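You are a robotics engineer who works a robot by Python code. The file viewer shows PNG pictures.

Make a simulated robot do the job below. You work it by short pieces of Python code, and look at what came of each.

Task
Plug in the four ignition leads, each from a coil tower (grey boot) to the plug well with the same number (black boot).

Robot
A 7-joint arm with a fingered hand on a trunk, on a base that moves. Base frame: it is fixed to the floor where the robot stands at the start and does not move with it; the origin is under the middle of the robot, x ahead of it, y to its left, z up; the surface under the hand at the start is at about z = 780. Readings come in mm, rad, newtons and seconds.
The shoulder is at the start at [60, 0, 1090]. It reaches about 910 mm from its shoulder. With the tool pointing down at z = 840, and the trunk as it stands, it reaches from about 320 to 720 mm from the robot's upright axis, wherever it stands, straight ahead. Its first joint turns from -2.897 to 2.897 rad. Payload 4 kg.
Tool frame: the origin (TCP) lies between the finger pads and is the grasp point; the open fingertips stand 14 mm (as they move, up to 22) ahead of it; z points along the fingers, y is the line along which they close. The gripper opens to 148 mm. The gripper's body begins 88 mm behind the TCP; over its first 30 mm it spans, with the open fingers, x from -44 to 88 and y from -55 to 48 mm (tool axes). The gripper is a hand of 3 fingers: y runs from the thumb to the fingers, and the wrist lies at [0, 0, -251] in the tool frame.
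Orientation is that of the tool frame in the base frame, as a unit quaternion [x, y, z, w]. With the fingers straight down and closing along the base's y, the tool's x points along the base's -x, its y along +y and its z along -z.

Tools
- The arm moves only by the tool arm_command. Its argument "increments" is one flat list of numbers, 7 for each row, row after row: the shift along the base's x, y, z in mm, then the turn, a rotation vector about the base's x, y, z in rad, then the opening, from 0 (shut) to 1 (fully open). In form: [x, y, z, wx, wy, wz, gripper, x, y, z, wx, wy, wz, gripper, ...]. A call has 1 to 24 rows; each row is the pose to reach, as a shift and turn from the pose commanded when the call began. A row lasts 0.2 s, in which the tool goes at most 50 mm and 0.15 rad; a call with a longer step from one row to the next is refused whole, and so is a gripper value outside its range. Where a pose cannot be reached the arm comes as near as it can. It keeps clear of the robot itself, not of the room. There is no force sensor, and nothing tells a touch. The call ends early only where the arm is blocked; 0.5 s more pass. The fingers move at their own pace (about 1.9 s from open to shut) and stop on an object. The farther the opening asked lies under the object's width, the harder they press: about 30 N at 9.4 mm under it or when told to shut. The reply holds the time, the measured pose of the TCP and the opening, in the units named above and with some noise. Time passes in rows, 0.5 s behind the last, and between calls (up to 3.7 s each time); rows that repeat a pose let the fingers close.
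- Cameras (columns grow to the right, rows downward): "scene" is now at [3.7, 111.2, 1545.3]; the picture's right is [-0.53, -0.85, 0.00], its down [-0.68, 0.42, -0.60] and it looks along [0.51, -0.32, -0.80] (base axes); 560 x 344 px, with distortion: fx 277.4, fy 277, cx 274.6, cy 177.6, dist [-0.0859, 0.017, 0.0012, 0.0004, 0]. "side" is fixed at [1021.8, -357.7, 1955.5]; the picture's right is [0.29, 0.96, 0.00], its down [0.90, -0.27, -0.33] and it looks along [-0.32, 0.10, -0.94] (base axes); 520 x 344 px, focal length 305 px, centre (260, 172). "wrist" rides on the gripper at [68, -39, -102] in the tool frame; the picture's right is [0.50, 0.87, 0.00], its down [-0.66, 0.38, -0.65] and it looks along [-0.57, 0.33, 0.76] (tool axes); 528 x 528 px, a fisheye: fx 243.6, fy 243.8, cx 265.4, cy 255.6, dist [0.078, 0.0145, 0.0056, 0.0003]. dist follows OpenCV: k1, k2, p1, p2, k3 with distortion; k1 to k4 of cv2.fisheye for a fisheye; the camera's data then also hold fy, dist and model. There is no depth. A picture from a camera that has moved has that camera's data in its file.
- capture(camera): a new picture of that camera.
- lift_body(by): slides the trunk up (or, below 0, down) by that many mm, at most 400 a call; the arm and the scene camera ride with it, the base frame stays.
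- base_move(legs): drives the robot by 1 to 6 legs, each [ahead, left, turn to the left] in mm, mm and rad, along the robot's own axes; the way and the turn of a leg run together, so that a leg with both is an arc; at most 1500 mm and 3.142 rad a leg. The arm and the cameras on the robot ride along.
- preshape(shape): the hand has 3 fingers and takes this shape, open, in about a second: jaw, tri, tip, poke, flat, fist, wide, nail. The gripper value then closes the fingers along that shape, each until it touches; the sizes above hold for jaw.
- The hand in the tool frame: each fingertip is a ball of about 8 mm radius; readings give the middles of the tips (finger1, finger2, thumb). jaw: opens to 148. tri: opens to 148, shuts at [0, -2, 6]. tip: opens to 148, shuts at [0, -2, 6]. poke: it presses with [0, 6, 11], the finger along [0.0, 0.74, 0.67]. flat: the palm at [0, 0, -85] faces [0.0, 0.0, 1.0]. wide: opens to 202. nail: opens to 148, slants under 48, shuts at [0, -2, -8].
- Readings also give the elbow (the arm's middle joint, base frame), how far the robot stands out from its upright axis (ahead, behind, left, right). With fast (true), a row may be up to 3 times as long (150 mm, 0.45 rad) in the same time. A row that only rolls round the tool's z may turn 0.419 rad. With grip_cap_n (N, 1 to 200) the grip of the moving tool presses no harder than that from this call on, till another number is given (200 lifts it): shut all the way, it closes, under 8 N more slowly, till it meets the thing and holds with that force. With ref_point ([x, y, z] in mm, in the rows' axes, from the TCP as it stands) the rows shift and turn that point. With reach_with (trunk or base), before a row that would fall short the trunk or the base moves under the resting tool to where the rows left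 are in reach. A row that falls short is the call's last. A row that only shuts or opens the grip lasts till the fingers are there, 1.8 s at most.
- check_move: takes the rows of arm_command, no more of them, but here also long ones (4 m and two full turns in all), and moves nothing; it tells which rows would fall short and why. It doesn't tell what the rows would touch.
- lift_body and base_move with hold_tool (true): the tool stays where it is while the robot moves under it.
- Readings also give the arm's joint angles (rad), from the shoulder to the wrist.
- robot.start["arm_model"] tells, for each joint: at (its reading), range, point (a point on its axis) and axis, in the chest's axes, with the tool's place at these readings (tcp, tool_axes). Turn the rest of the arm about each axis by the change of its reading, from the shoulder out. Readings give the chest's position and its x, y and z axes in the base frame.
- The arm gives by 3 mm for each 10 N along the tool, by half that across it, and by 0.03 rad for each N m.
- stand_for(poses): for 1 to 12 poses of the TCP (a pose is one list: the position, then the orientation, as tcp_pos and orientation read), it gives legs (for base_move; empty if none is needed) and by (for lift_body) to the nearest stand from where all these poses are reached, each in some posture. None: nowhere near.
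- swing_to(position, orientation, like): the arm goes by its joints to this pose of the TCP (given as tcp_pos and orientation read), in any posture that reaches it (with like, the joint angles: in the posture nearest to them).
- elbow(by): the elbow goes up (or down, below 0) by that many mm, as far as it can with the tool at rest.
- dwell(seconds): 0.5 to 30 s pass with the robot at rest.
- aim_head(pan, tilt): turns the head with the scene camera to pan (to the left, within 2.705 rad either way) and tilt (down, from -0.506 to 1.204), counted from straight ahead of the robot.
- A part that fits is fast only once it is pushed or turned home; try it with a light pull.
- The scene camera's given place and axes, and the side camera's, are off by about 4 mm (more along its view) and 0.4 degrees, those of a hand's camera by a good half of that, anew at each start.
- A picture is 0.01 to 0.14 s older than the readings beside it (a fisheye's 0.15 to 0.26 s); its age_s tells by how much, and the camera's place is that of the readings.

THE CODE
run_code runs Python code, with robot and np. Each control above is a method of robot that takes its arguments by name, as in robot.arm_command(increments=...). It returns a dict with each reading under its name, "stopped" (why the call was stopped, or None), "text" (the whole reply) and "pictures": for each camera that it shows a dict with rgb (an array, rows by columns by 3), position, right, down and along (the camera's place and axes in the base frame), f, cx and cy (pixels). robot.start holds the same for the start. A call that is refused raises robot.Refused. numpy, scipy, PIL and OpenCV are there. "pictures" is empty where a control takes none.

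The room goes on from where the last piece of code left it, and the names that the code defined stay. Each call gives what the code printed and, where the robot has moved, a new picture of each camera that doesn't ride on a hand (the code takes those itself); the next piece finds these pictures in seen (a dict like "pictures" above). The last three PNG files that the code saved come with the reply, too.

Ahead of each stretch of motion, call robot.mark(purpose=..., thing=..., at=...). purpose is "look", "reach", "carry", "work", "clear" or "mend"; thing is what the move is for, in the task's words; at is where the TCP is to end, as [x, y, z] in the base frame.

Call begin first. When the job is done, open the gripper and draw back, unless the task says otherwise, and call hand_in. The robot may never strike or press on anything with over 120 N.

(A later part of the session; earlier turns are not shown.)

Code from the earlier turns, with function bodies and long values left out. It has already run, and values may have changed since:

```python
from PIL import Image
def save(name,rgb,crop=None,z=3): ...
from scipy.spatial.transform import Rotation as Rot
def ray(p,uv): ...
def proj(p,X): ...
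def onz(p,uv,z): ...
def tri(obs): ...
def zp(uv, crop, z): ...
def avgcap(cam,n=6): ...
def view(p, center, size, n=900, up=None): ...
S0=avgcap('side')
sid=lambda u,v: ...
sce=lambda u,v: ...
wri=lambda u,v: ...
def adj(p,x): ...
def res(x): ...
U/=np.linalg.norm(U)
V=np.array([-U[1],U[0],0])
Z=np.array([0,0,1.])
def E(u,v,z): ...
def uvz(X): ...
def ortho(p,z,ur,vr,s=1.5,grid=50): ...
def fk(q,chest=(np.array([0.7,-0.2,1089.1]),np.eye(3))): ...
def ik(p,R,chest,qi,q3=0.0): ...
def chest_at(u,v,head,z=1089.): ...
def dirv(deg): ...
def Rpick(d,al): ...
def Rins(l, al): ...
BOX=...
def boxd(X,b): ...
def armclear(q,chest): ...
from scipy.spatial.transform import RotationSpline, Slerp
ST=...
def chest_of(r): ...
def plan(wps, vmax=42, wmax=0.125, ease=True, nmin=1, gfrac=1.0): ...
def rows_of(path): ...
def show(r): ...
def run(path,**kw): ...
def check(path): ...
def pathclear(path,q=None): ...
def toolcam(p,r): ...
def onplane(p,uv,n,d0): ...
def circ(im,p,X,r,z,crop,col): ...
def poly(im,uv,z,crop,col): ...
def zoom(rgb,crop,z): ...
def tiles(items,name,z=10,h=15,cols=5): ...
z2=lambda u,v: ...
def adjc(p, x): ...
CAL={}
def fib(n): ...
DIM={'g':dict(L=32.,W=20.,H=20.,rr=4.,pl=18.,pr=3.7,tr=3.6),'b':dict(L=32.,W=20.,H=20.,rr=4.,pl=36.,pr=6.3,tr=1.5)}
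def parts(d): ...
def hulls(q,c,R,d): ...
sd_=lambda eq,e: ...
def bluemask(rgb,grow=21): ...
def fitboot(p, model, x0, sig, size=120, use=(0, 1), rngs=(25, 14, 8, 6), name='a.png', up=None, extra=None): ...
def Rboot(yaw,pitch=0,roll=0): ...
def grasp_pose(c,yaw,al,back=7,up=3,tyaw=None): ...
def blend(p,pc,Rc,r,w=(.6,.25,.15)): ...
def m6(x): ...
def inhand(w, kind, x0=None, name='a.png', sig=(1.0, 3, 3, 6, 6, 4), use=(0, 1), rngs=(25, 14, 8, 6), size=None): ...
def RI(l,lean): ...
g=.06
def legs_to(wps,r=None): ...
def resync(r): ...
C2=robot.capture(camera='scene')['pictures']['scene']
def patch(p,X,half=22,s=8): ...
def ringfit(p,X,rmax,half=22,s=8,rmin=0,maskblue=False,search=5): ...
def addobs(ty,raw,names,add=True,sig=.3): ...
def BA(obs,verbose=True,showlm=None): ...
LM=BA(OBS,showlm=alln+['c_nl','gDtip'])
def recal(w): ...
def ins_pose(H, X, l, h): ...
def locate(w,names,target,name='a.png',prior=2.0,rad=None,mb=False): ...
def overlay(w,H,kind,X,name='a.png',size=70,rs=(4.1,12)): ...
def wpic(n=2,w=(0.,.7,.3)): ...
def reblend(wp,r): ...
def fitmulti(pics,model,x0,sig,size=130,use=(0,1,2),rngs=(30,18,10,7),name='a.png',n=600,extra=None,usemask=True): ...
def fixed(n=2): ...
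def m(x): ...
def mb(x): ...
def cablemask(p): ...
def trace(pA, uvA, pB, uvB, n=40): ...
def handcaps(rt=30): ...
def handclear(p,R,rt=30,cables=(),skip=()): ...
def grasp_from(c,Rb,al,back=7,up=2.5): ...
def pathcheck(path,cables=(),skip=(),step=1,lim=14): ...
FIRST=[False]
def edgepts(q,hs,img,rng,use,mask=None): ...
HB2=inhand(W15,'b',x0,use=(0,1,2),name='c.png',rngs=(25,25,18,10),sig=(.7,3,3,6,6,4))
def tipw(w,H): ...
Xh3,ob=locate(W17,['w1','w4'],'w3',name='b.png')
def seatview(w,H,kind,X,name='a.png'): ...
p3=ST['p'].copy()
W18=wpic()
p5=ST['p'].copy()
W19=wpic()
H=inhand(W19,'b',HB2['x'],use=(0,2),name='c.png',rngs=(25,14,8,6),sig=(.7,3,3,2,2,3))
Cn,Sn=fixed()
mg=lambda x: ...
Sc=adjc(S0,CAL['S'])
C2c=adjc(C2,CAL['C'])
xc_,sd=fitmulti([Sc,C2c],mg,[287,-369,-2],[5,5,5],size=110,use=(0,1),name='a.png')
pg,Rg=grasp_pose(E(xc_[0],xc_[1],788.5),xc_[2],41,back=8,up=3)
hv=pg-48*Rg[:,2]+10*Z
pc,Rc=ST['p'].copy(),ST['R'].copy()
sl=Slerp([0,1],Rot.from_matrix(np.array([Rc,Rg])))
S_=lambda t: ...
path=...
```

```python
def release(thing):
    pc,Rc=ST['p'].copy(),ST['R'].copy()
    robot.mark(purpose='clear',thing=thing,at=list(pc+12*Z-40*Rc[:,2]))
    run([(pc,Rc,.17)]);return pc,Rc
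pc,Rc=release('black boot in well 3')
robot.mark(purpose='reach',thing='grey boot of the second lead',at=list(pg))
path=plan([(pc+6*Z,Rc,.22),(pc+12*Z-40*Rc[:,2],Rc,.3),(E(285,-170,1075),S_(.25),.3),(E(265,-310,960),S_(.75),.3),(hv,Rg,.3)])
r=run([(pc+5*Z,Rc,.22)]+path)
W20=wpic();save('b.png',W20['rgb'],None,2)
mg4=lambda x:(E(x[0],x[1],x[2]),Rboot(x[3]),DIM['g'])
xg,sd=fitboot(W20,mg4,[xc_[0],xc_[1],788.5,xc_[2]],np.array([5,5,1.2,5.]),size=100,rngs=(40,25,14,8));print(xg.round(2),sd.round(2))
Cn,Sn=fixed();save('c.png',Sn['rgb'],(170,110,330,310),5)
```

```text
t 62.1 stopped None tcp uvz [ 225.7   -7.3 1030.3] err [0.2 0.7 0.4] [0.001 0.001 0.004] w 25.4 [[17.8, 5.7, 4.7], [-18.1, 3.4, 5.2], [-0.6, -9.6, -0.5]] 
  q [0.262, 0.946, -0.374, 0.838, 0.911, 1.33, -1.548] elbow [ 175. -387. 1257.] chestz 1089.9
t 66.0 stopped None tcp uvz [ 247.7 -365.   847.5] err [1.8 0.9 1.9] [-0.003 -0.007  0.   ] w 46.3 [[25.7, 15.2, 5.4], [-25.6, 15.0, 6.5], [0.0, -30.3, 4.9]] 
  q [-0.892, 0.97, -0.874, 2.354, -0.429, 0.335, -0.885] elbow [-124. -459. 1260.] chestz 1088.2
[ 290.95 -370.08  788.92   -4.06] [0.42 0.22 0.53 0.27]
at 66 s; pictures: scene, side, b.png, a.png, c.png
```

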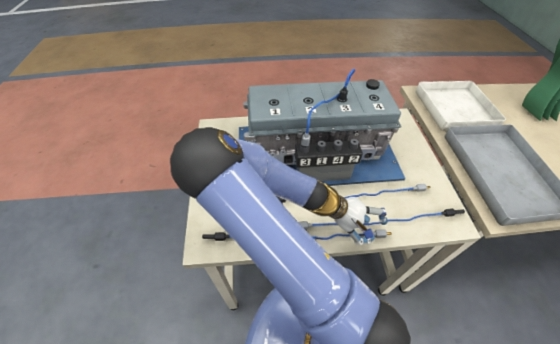

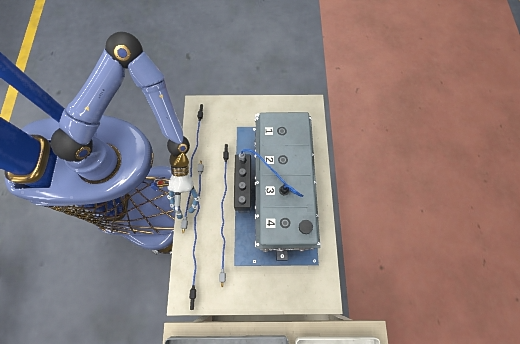

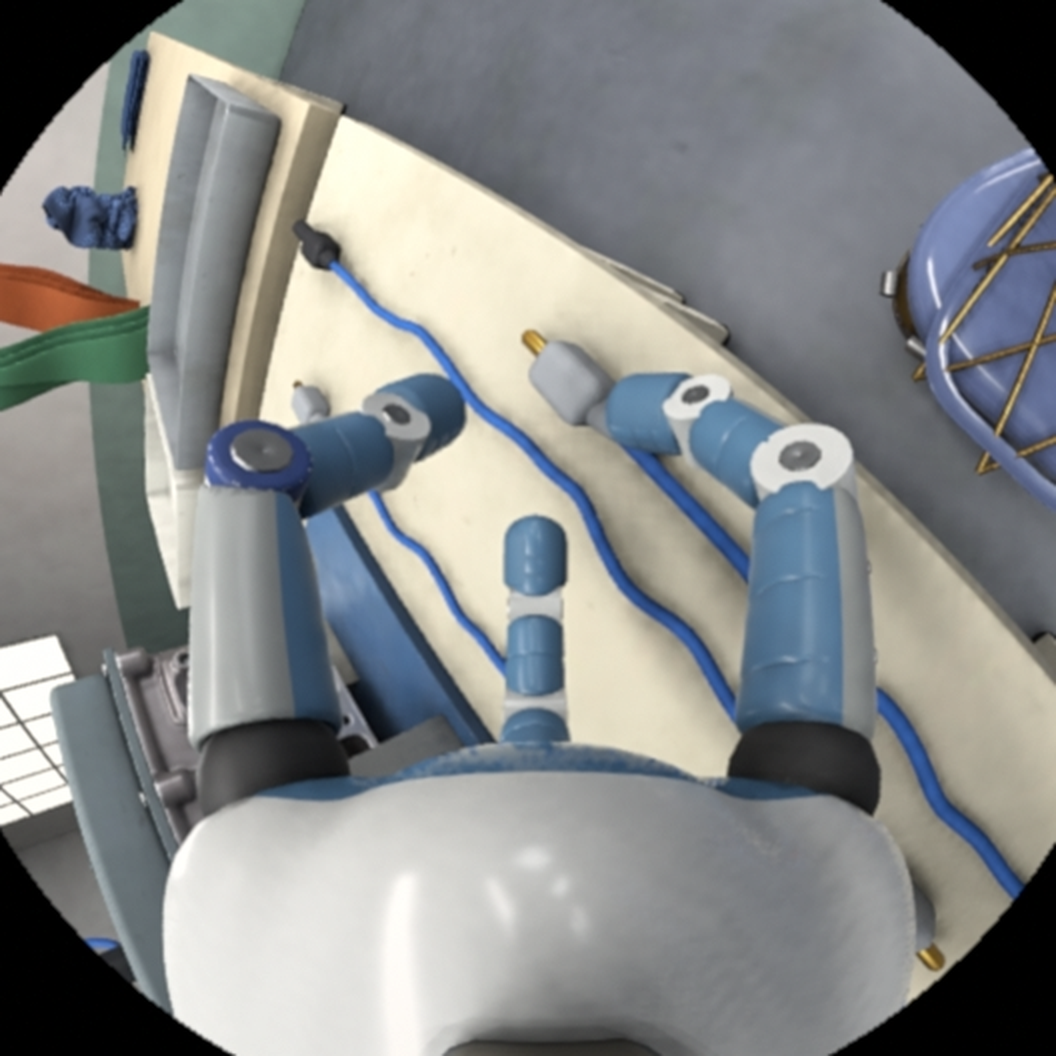

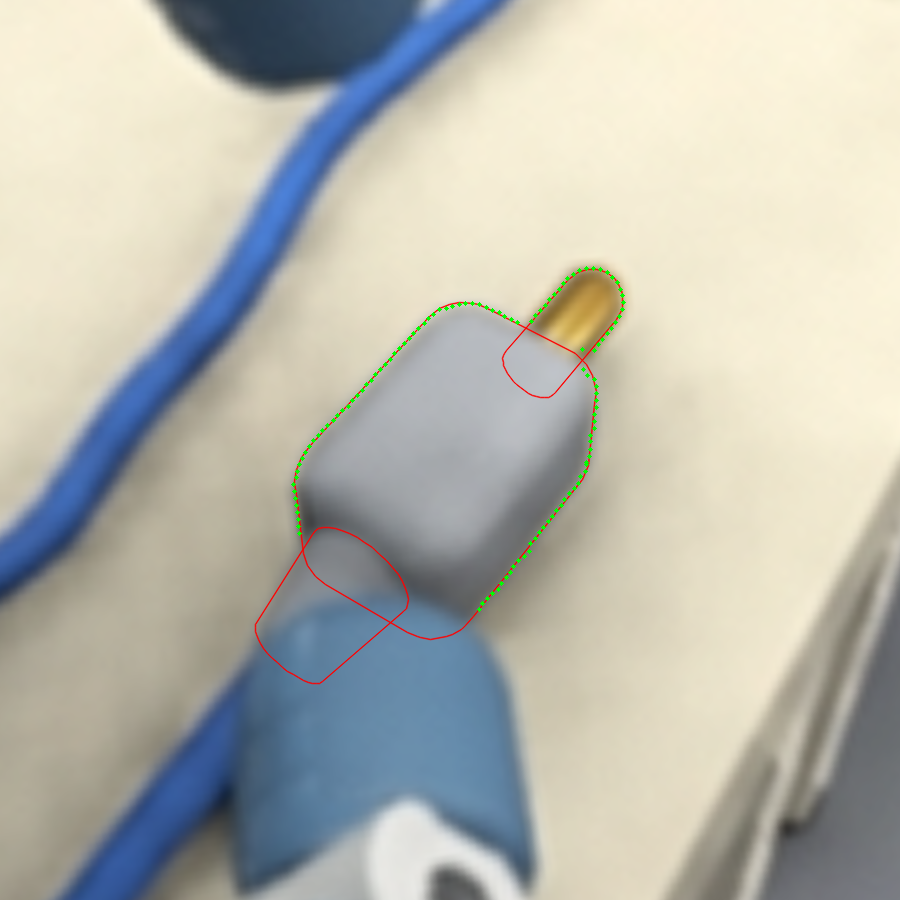

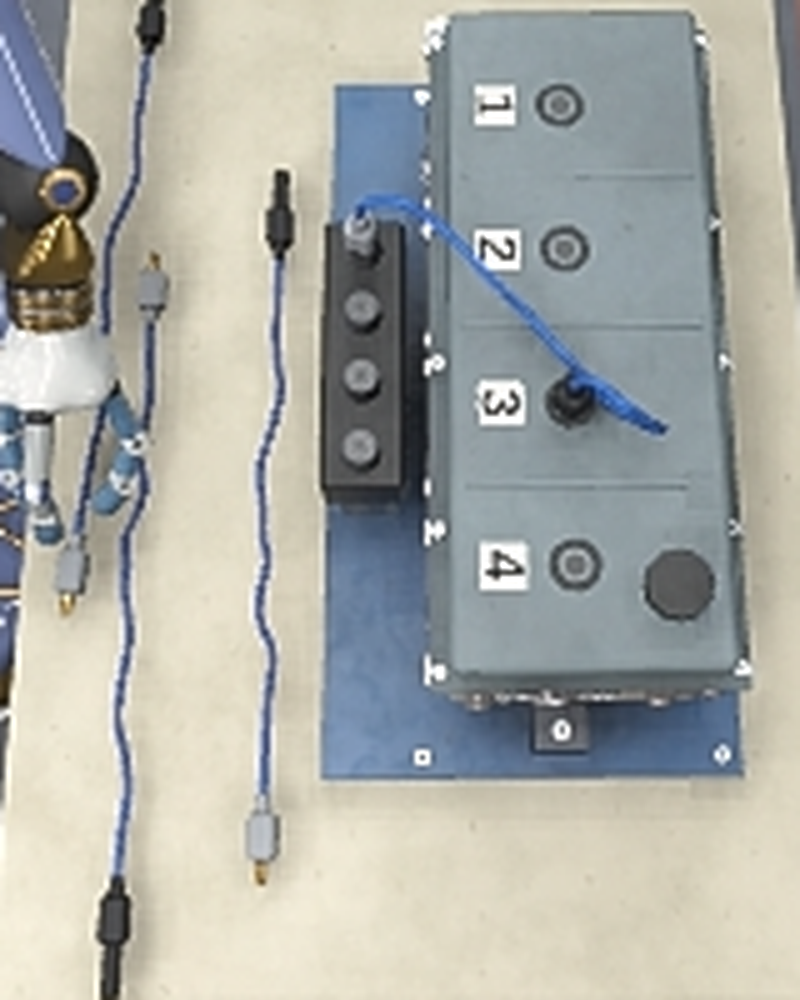

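```python
def offs(w,k=.7): return k*(w['t']-ST['p'])
pg,Rg=grasp_pose(E(*xg[:3]),xg[3],41,back=8,up=3);pg=pg-offs(W20);print(offs(W20))
r=run(plan([(pg-18*Rg[:,2]+5*Z,Rg,.3),(pg,Rg,.3)],vmax=20)+[(pg,Rg,.06)])
W21=wpic();HG=inhand(W21,'g',[0,5,12,37,0,0],use=(0,1,2),rngs=(35,25,14,8,6))
```

```text
[ 1.32408424 -0.4091949   1.30794394]
t 68.6 stopped None tcp uvz [ 284.3 -369.   804.5] err [0.4 0.7 1.3] [-0.     0.006 -0.003] w 22.2 [[16.4, 4.9, 3.9], [-15.6, 5.4, 4.3], [0.3, -11.2, 1.4]] 
  q [-0.764, 1.129, -0.838, 2.32, -0.431, 0.176, -0.859] elbow [-115. -417. 1210.] chestz 1088.1
in hand [ 0.46  3.88  9.95 39.08 -1.32  1.88] sd [0.35 0.3  0.58 0.76 0.51 1.83] tip [  1.24 -17.36  36.1 ]
at 69 s; pictures: scene, side, a.png
```

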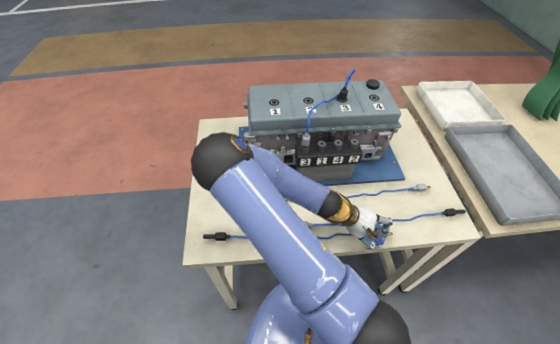

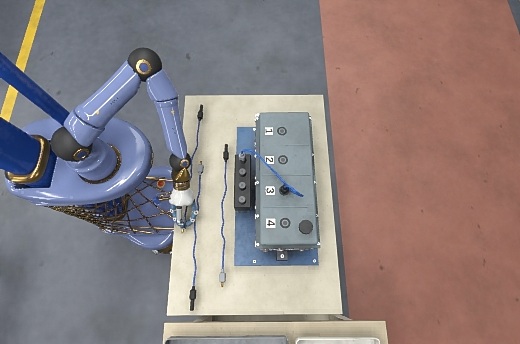

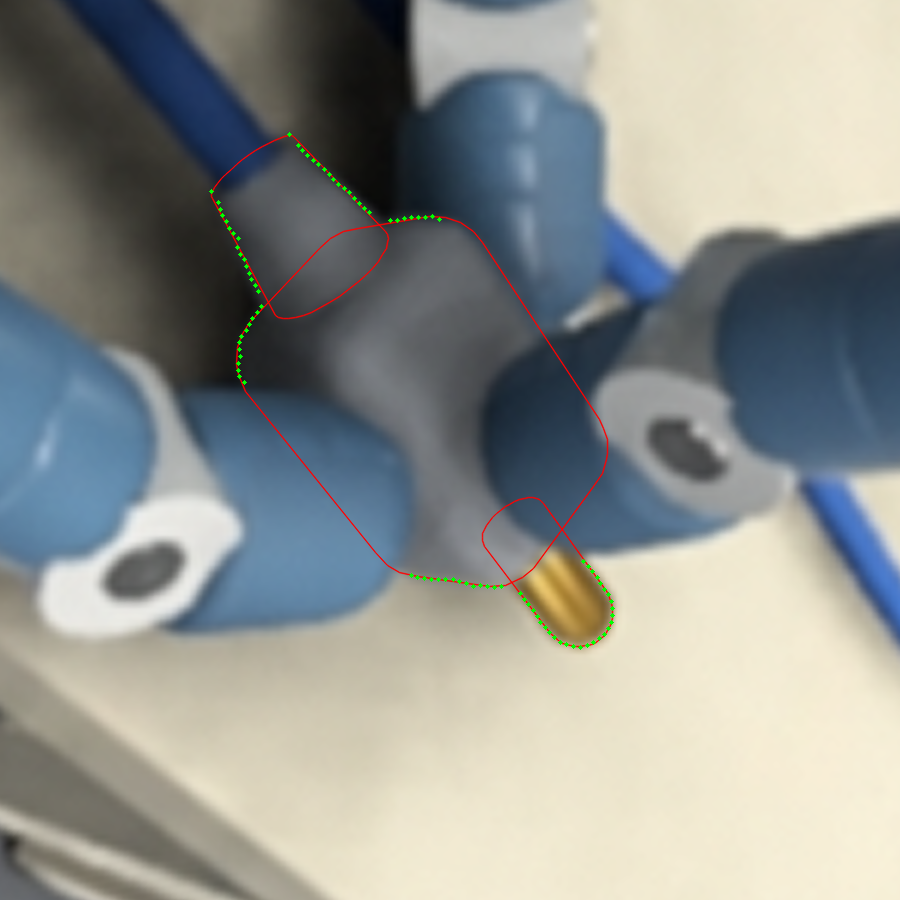

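```python
ph,Rh=ins_pose(dict(HG,tip=HG['tip']+[0,1.5,1]),LM['t2'],342,13)
path=plan([(ST['p']+22*Z-3*U,ST['R'],g),(E(255,-355,905),RI(356,-28),g),(E(200,-295,1000),RI(352,5),g),(E(160,-200,1030),RI(345,32),g),(ph+12*Z-8*V,Rh,g),(ph,Rh,g)],vmax=42)
print(len(path),[int((p+R@HG['tip'])[2]) for p,R,_ in path]);pathcheck(path)
```

```text
15 [814, 840, 862, 881, 901, 921, 939, 954, 965, 974, 982, 988, 989, 976, 963]
0 [ 281. -370.  826.] [-0.77  1.04 -0.85  2.35 -0.58  0.22 -0.76] 0.0 397 199 {}
4 [ 244. -346.  929.] [-0.53  0.34 -0.84  2.29 -0.21  0.56 -1.58] 0.0 400 260 {}
8 [ 197. -290. 1003.] [-0.35  0.31 -0.84  1.96  0.4   1.04 -2.11] 0.0 400 324 {}
12 [ 155. -189. 1029.] [-0.15  0.61 -0.84  1.64  0.99  1.46 -2.26] 0.0 400 277 {}
14 [ 141. -143. 1002.] [-0.14  0.76 -0.84  1.55  1.2   1.5  -2.28] 0.0 400 226 {}
15 rows every row is in reach
fingertips at the last pose, as now bent (base frame): [[661.0, -325.0, 1004.0], [679.0, -300.0, 1004.0], [681.0, -320.0, 995.0]]
at 69 s; pictures: scene, side
```

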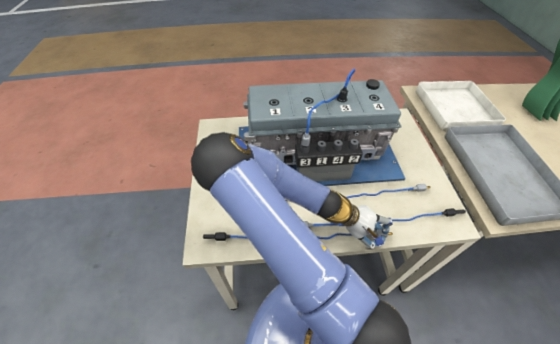

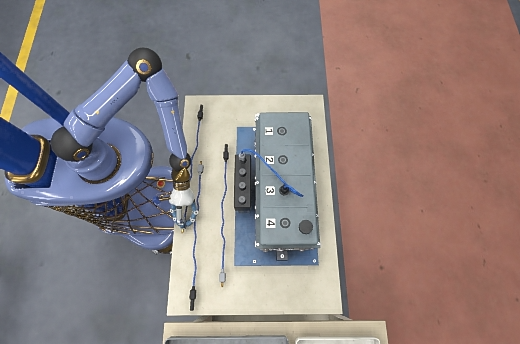

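```python
robot.mark(purpose='carry',thing='grey boot to coil tower 1',at=list(ph-30*Z))
r=run(path)
W22=wpic(3);HG2=inhand(W22,'g',np.r_[.3,HG['x'][1:]],name='c.png',sig=(.7,3,3,6,6,4),use=(0,1,2))
Xh,ob=locate(W22,['t2','t3','t4'],'t2');overlay(W22,HG2,'g',Xh);save('b.png',W22['rgb'],None,2)
```

```text
t 72.1 stopped None tcp uvz [ 141.3 -141.2 1005.4] err [0.1 1.9 3.2] [-0.003 -0.004  0.002] w 22.0 [[16.4, 4.9, 3.9], [-15.6, 5.4, 4.3], [-0.2, -6.8, -0.6]] 
  q [0.171, 0.625, -0.344, 1.546, 0.923, 1.281, -2.147] elbow [ 136. -443. 1343.] chestz 1088.5
in hand [ 0.14  6.15 10.78 37.46  0.33  2.  ] sd [0.35 0.3  0.58 0.73 0.49 2.15] tip [ -0.05 -14.35  37.53]
t2 [-1.24  3.12] 0.05; t3 [-0.77  3.41] 0.25; t4 [0.36 3.19] 0.05; 
shift [-0.03  1.62  1.67] [0.1  0.24 0.24] res [ 0.3  0.2 -1.1 -0.5  0.5  0.1]
hole-tip [  0.71  -0.74 -14.55] axis [-0.013  0.035 -0.999]
at 73 s; pictures: scene, side, c.png, a.png, b.png
```

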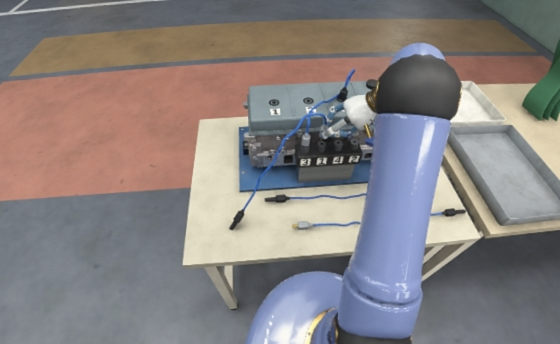

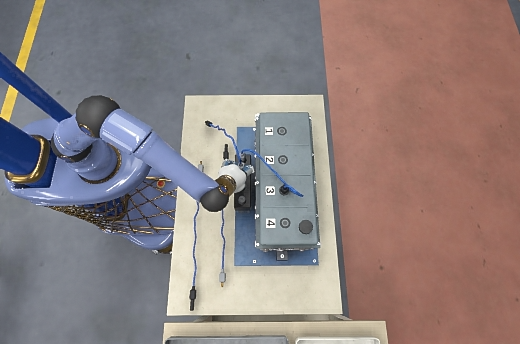

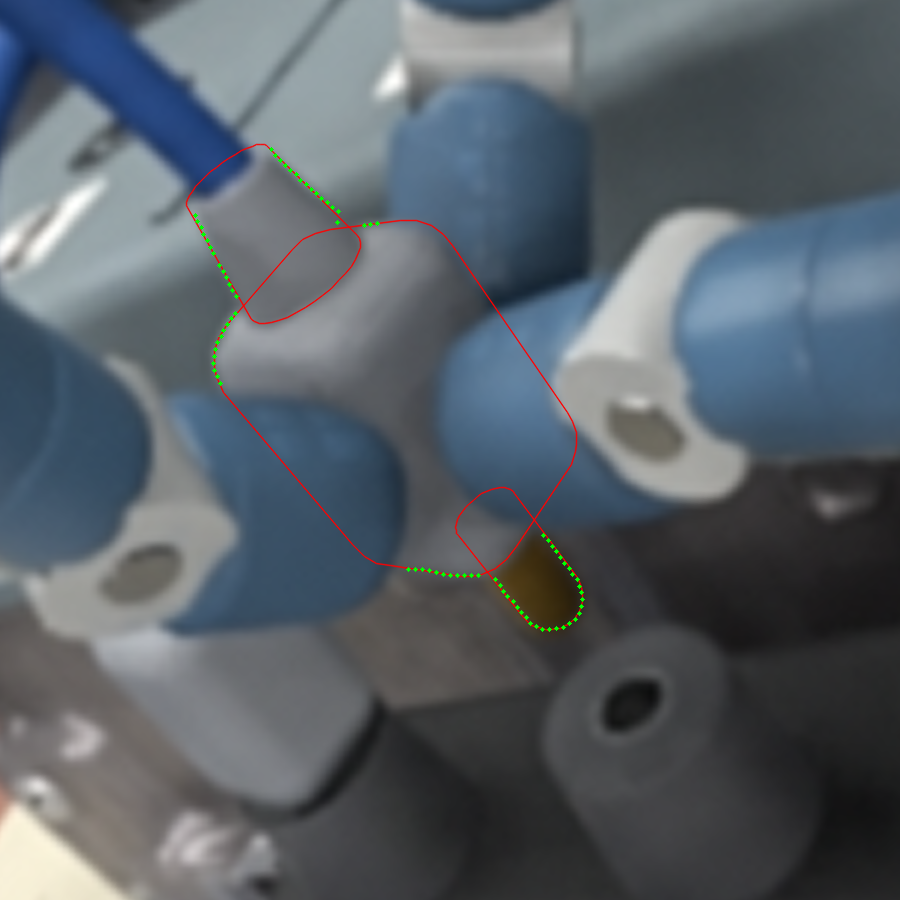

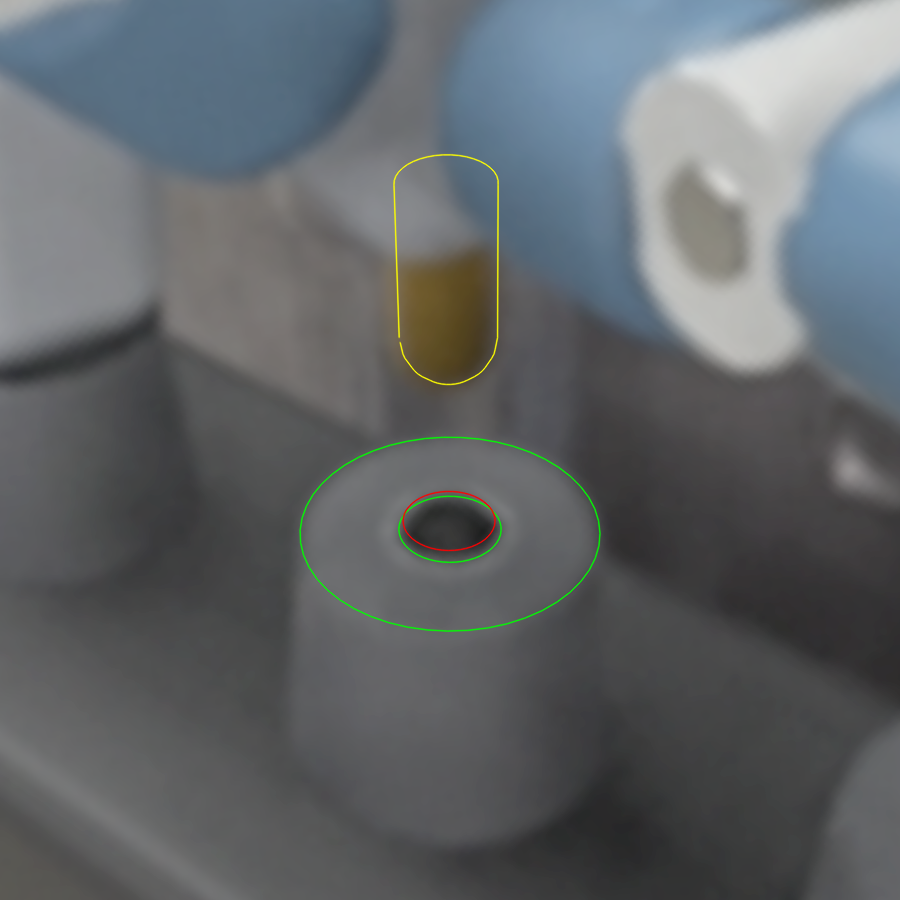

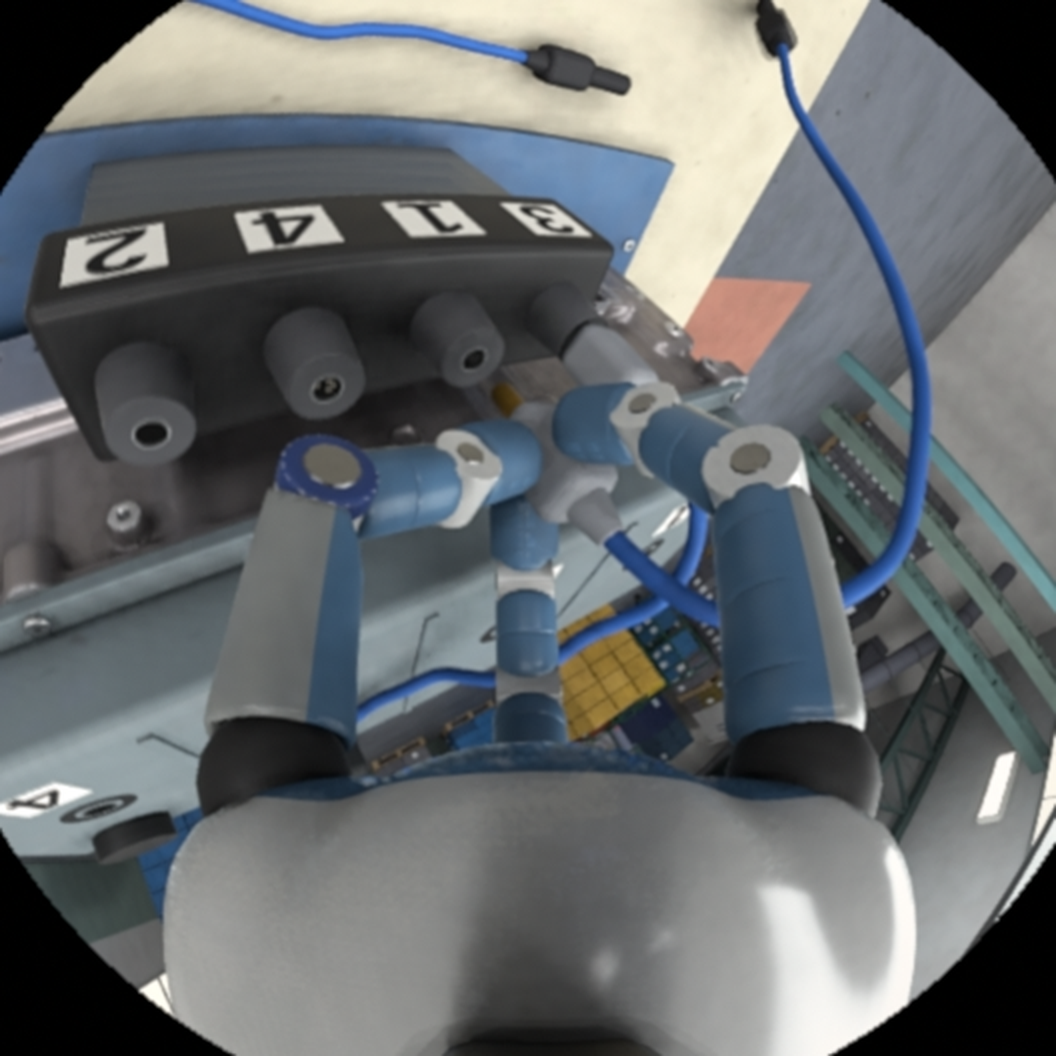

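```python
def correct(w,H,X,h,ktilt=1.):
    a=w['R']@H['R'][:,0];rv=np.cross(a,-Z)*ktilt;dR=Rot.from_rotvec(rv).as_matrix()
    tnew=X+h*Z-dR@w['R']@H['tip']
    return ST['p']+(tnew-w['t']),dR@ST['R']
p1,R1=correct(W22,HG2,Xh,2.5,.8)
robot.mark(purpose='work',thing='grey boot into coil tower 1',at=list(p1-20*Z))
r=run([(p1+5*Z,R1,g),(p1,R1,g)])
W23=wpic();H=inhand(W23,'g',HG2['x'],name='c.png',sig=(.5,1,1,2,2,2),use=(0,2),rngs=(10,8,6))
Xh2,ob=locate(W23,['t3','t4'],'t2',name='b.png');overlay(W23,HG2,'g',Xh2)
```

```text
t 73.5 stopped None tcp uvz [ 140.8 -141.7  992.4] err [-0.7  1.2  2. ] [-0.001  0.     0.   ] w 21.3 [[16.4, 4.9, 3.9], [-15.6, 5.4, 4.3], [-0.2, -6.8, -0.6]] 
  q [0.169, 0.653, -0.342, 1.536, 0.913, 1.276, -2.133] elbow [ 136. -438. 1336.] chestz 1088.5
in hand [ 0.05  6.17 10.87 37.56  0.49  1.62] sd [0.27 0.33 0.56 1.51 0.85 1.57] tip [ -0.24 -14.37  37.58]
t3 [-1.15  1.71] 0.04; t4 [-0.4   1.66] 0.04; 
shift [-0.68  0.31  1.4 ] [0.18 0.51 0.54] res [-0.1 -0.1  0.1  0. ]
hole-tip [ 0.16 -0.86 -1.97] axis [-0.007  0.007 -1.   ]
at 74 s; pictures: scene, side, c.png, b.png, a.png
```

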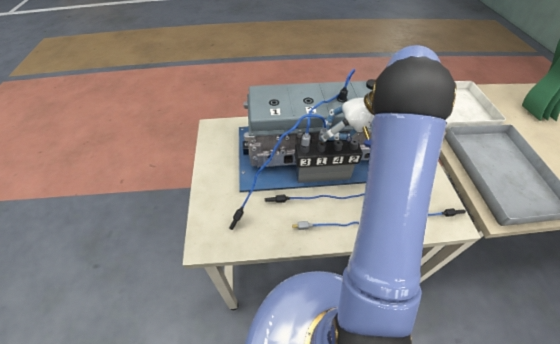

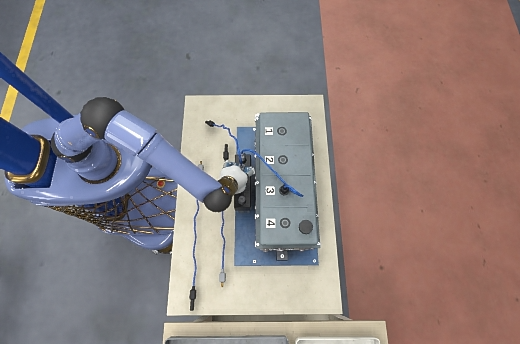

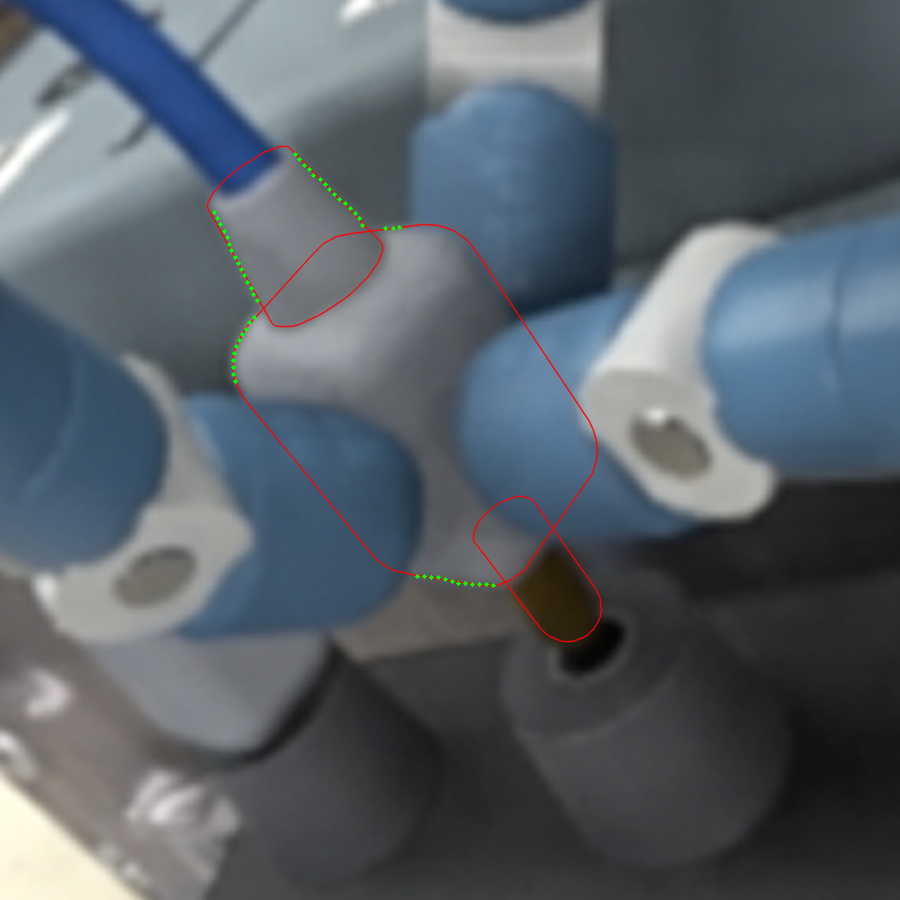

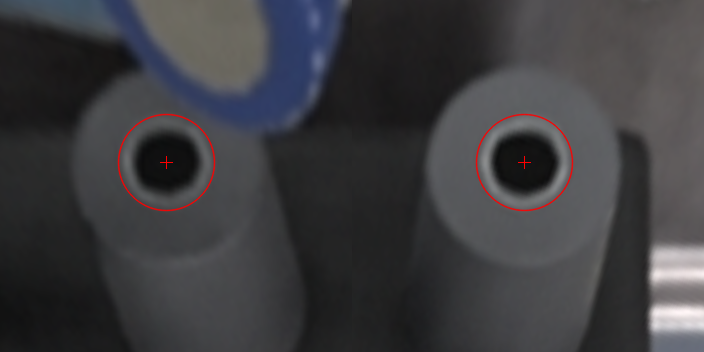

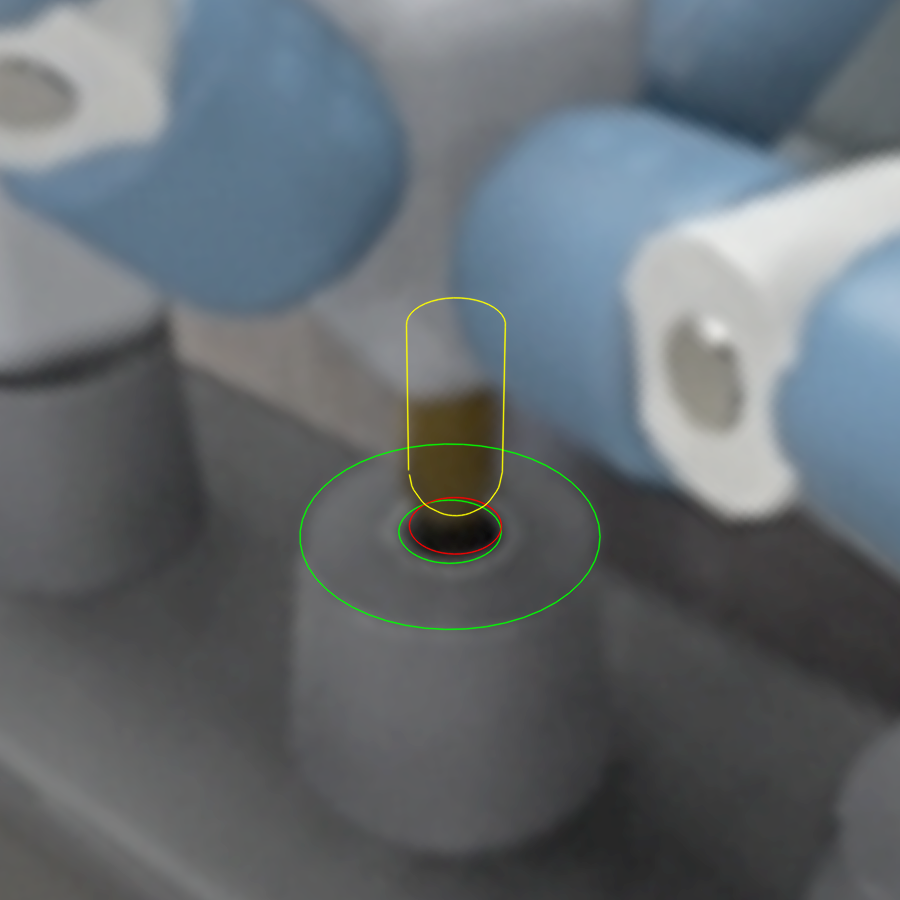

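```python
p2=ST['p']+.15*U-.7*V
r=run([(p2-d*Z,ST['R'],g) for d in(2,5,9,14,19,23.5,27.5)])
W24=wpic();H=inhand(W24,'g',HG2['x'],use=(0,2),name='c.png',rngs=(25,14,8,6),sig=(.7,3,3,2,2,3))
seatview(W24,H,'g',Xh2)
```

```text
t 75.8 stopped None tcp uvz [ 142.9 -143.1  971.1] err [1.3 0.4 8.2] [ 0.007  0.003 -0.   ] w 22.1 [[14.6, 6.3, 3.2], [-15.0, 6.2, 4.4], [-0.2, -6.8, -0.6]] 
  q [0.185, 0.682, -0.325, 1.557, 0.934, 1.241, -2.18] elbow [ 142. -431. 1328.] chestz 1088.9
in hand [ 0.19  7.77  9.39 37.97 -0.46  1.02] sd [0.35 0.45 0.76 1.53 0.93 1.95] tip [  0.46 -12.96  35.96]
front face - seat [ 1.46 -0.6   0.08]
at 76 s; pictures: scene, side, c.png, a.png
```

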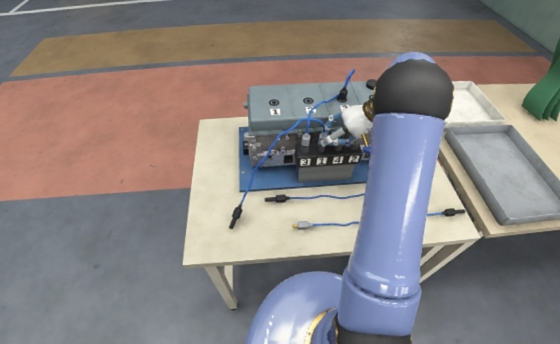

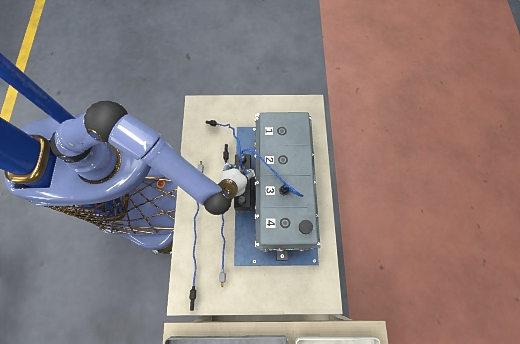

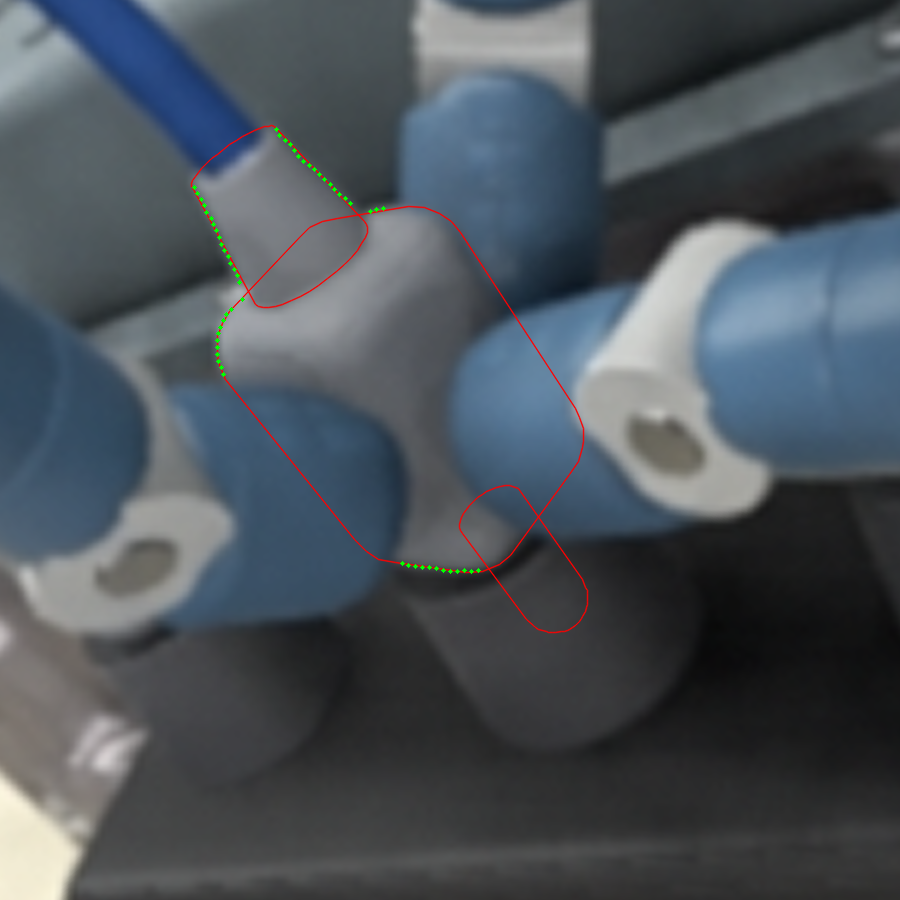

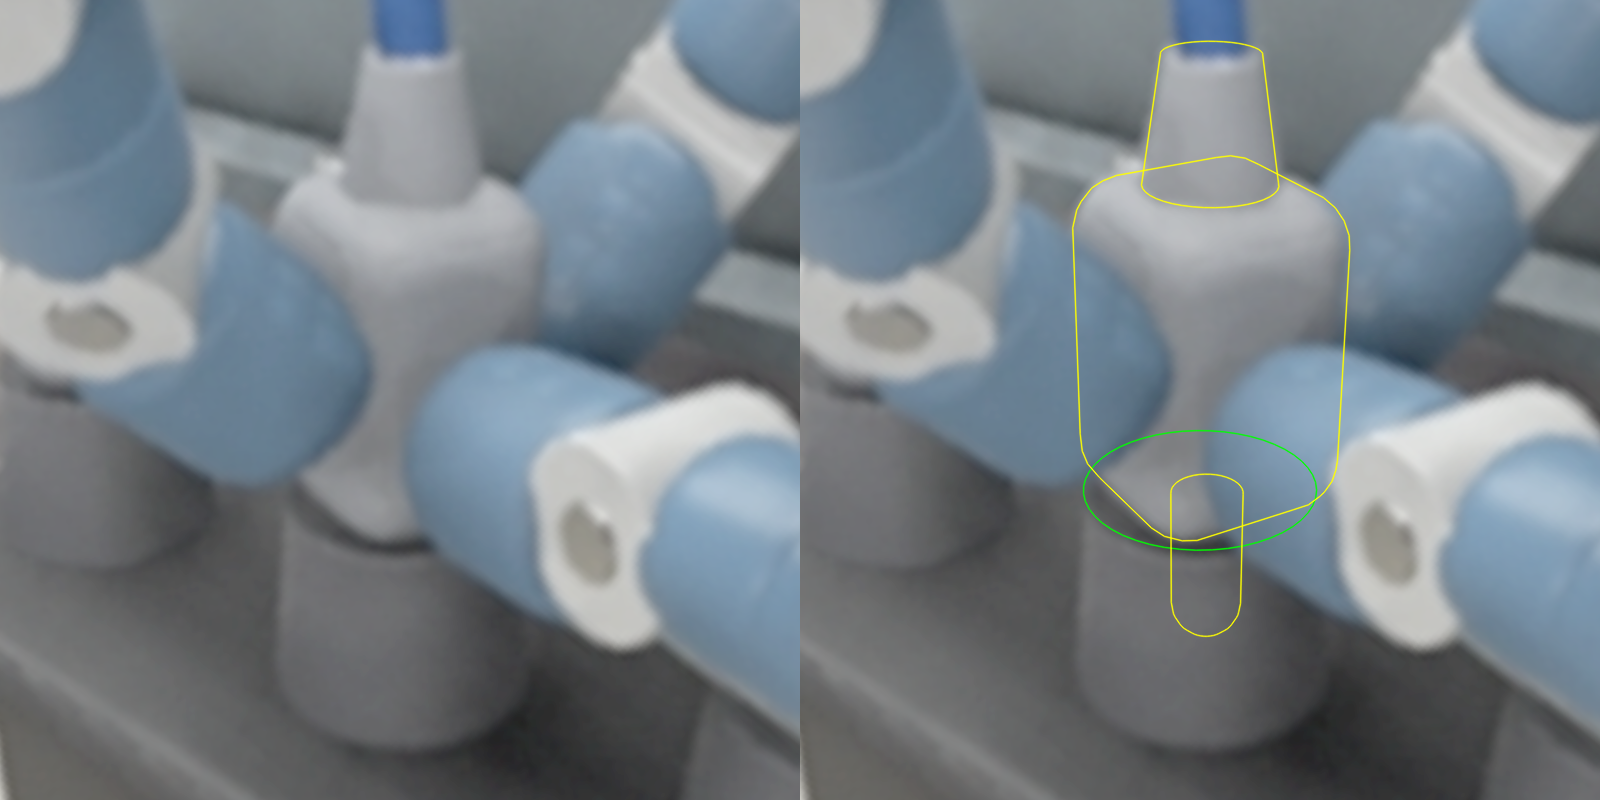

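```python
def pull(thing,d=11):
    p5=ST['p'].copy();robot.mark(purpose='work',thing='light pull on '+thing,at=list(p5+d*Z))
    return run([(p5+k*Z,ST['R'],g) for k in(6,d)])
r=pull('the grey boot in tower 1',11)
W25=wpic();print(W25['dk']);H=inhand(W25,'g',HG2['x'],use=(0,2),name='c.png',rngs=(25,14,8,6),sig=(.7,3,3,2,2,3))
seatview(W25,H,'g',Xh2)
Cn,Sn=fixed();save('b.png',Cn['rgb'],(210,90,370,240),7);save('c.png',Sn['rgb'],(190,95,300,205),9)
```

```text
t 76.5 stopped None tcp uvz [ 141.7 -142.5  972.7] err [ 0.1  1.  -1.2] [-0.003 -0.002 -0.002] w 21.5 [[15.8, 5.5, 4.0], [-15.0, 6.2, 4.4], [0.0, -8.6, 0.8]] 
  q [0.18, 0.675, -0.326, 1.555, 0.922, 1.243, -2.162] elbow [ 140. -431. 1329.] chestz 1087.7
(array([ 0.38226766, -0.75104099, -0.06307763]), array([-0.00329384, -0.00257498, -0.00039133]))
in hand [ 0.2   6.48 10.87 37.98 -0.1   1.86] sd [0.35 0.41 0.73 1.57 0.89 1.96] tip [  0.27 -14.26  37.43]
front face - seat [0.75 0.12 0.16]
at 77 s; pictures: scene, side, a.png, b.png, c.png
```

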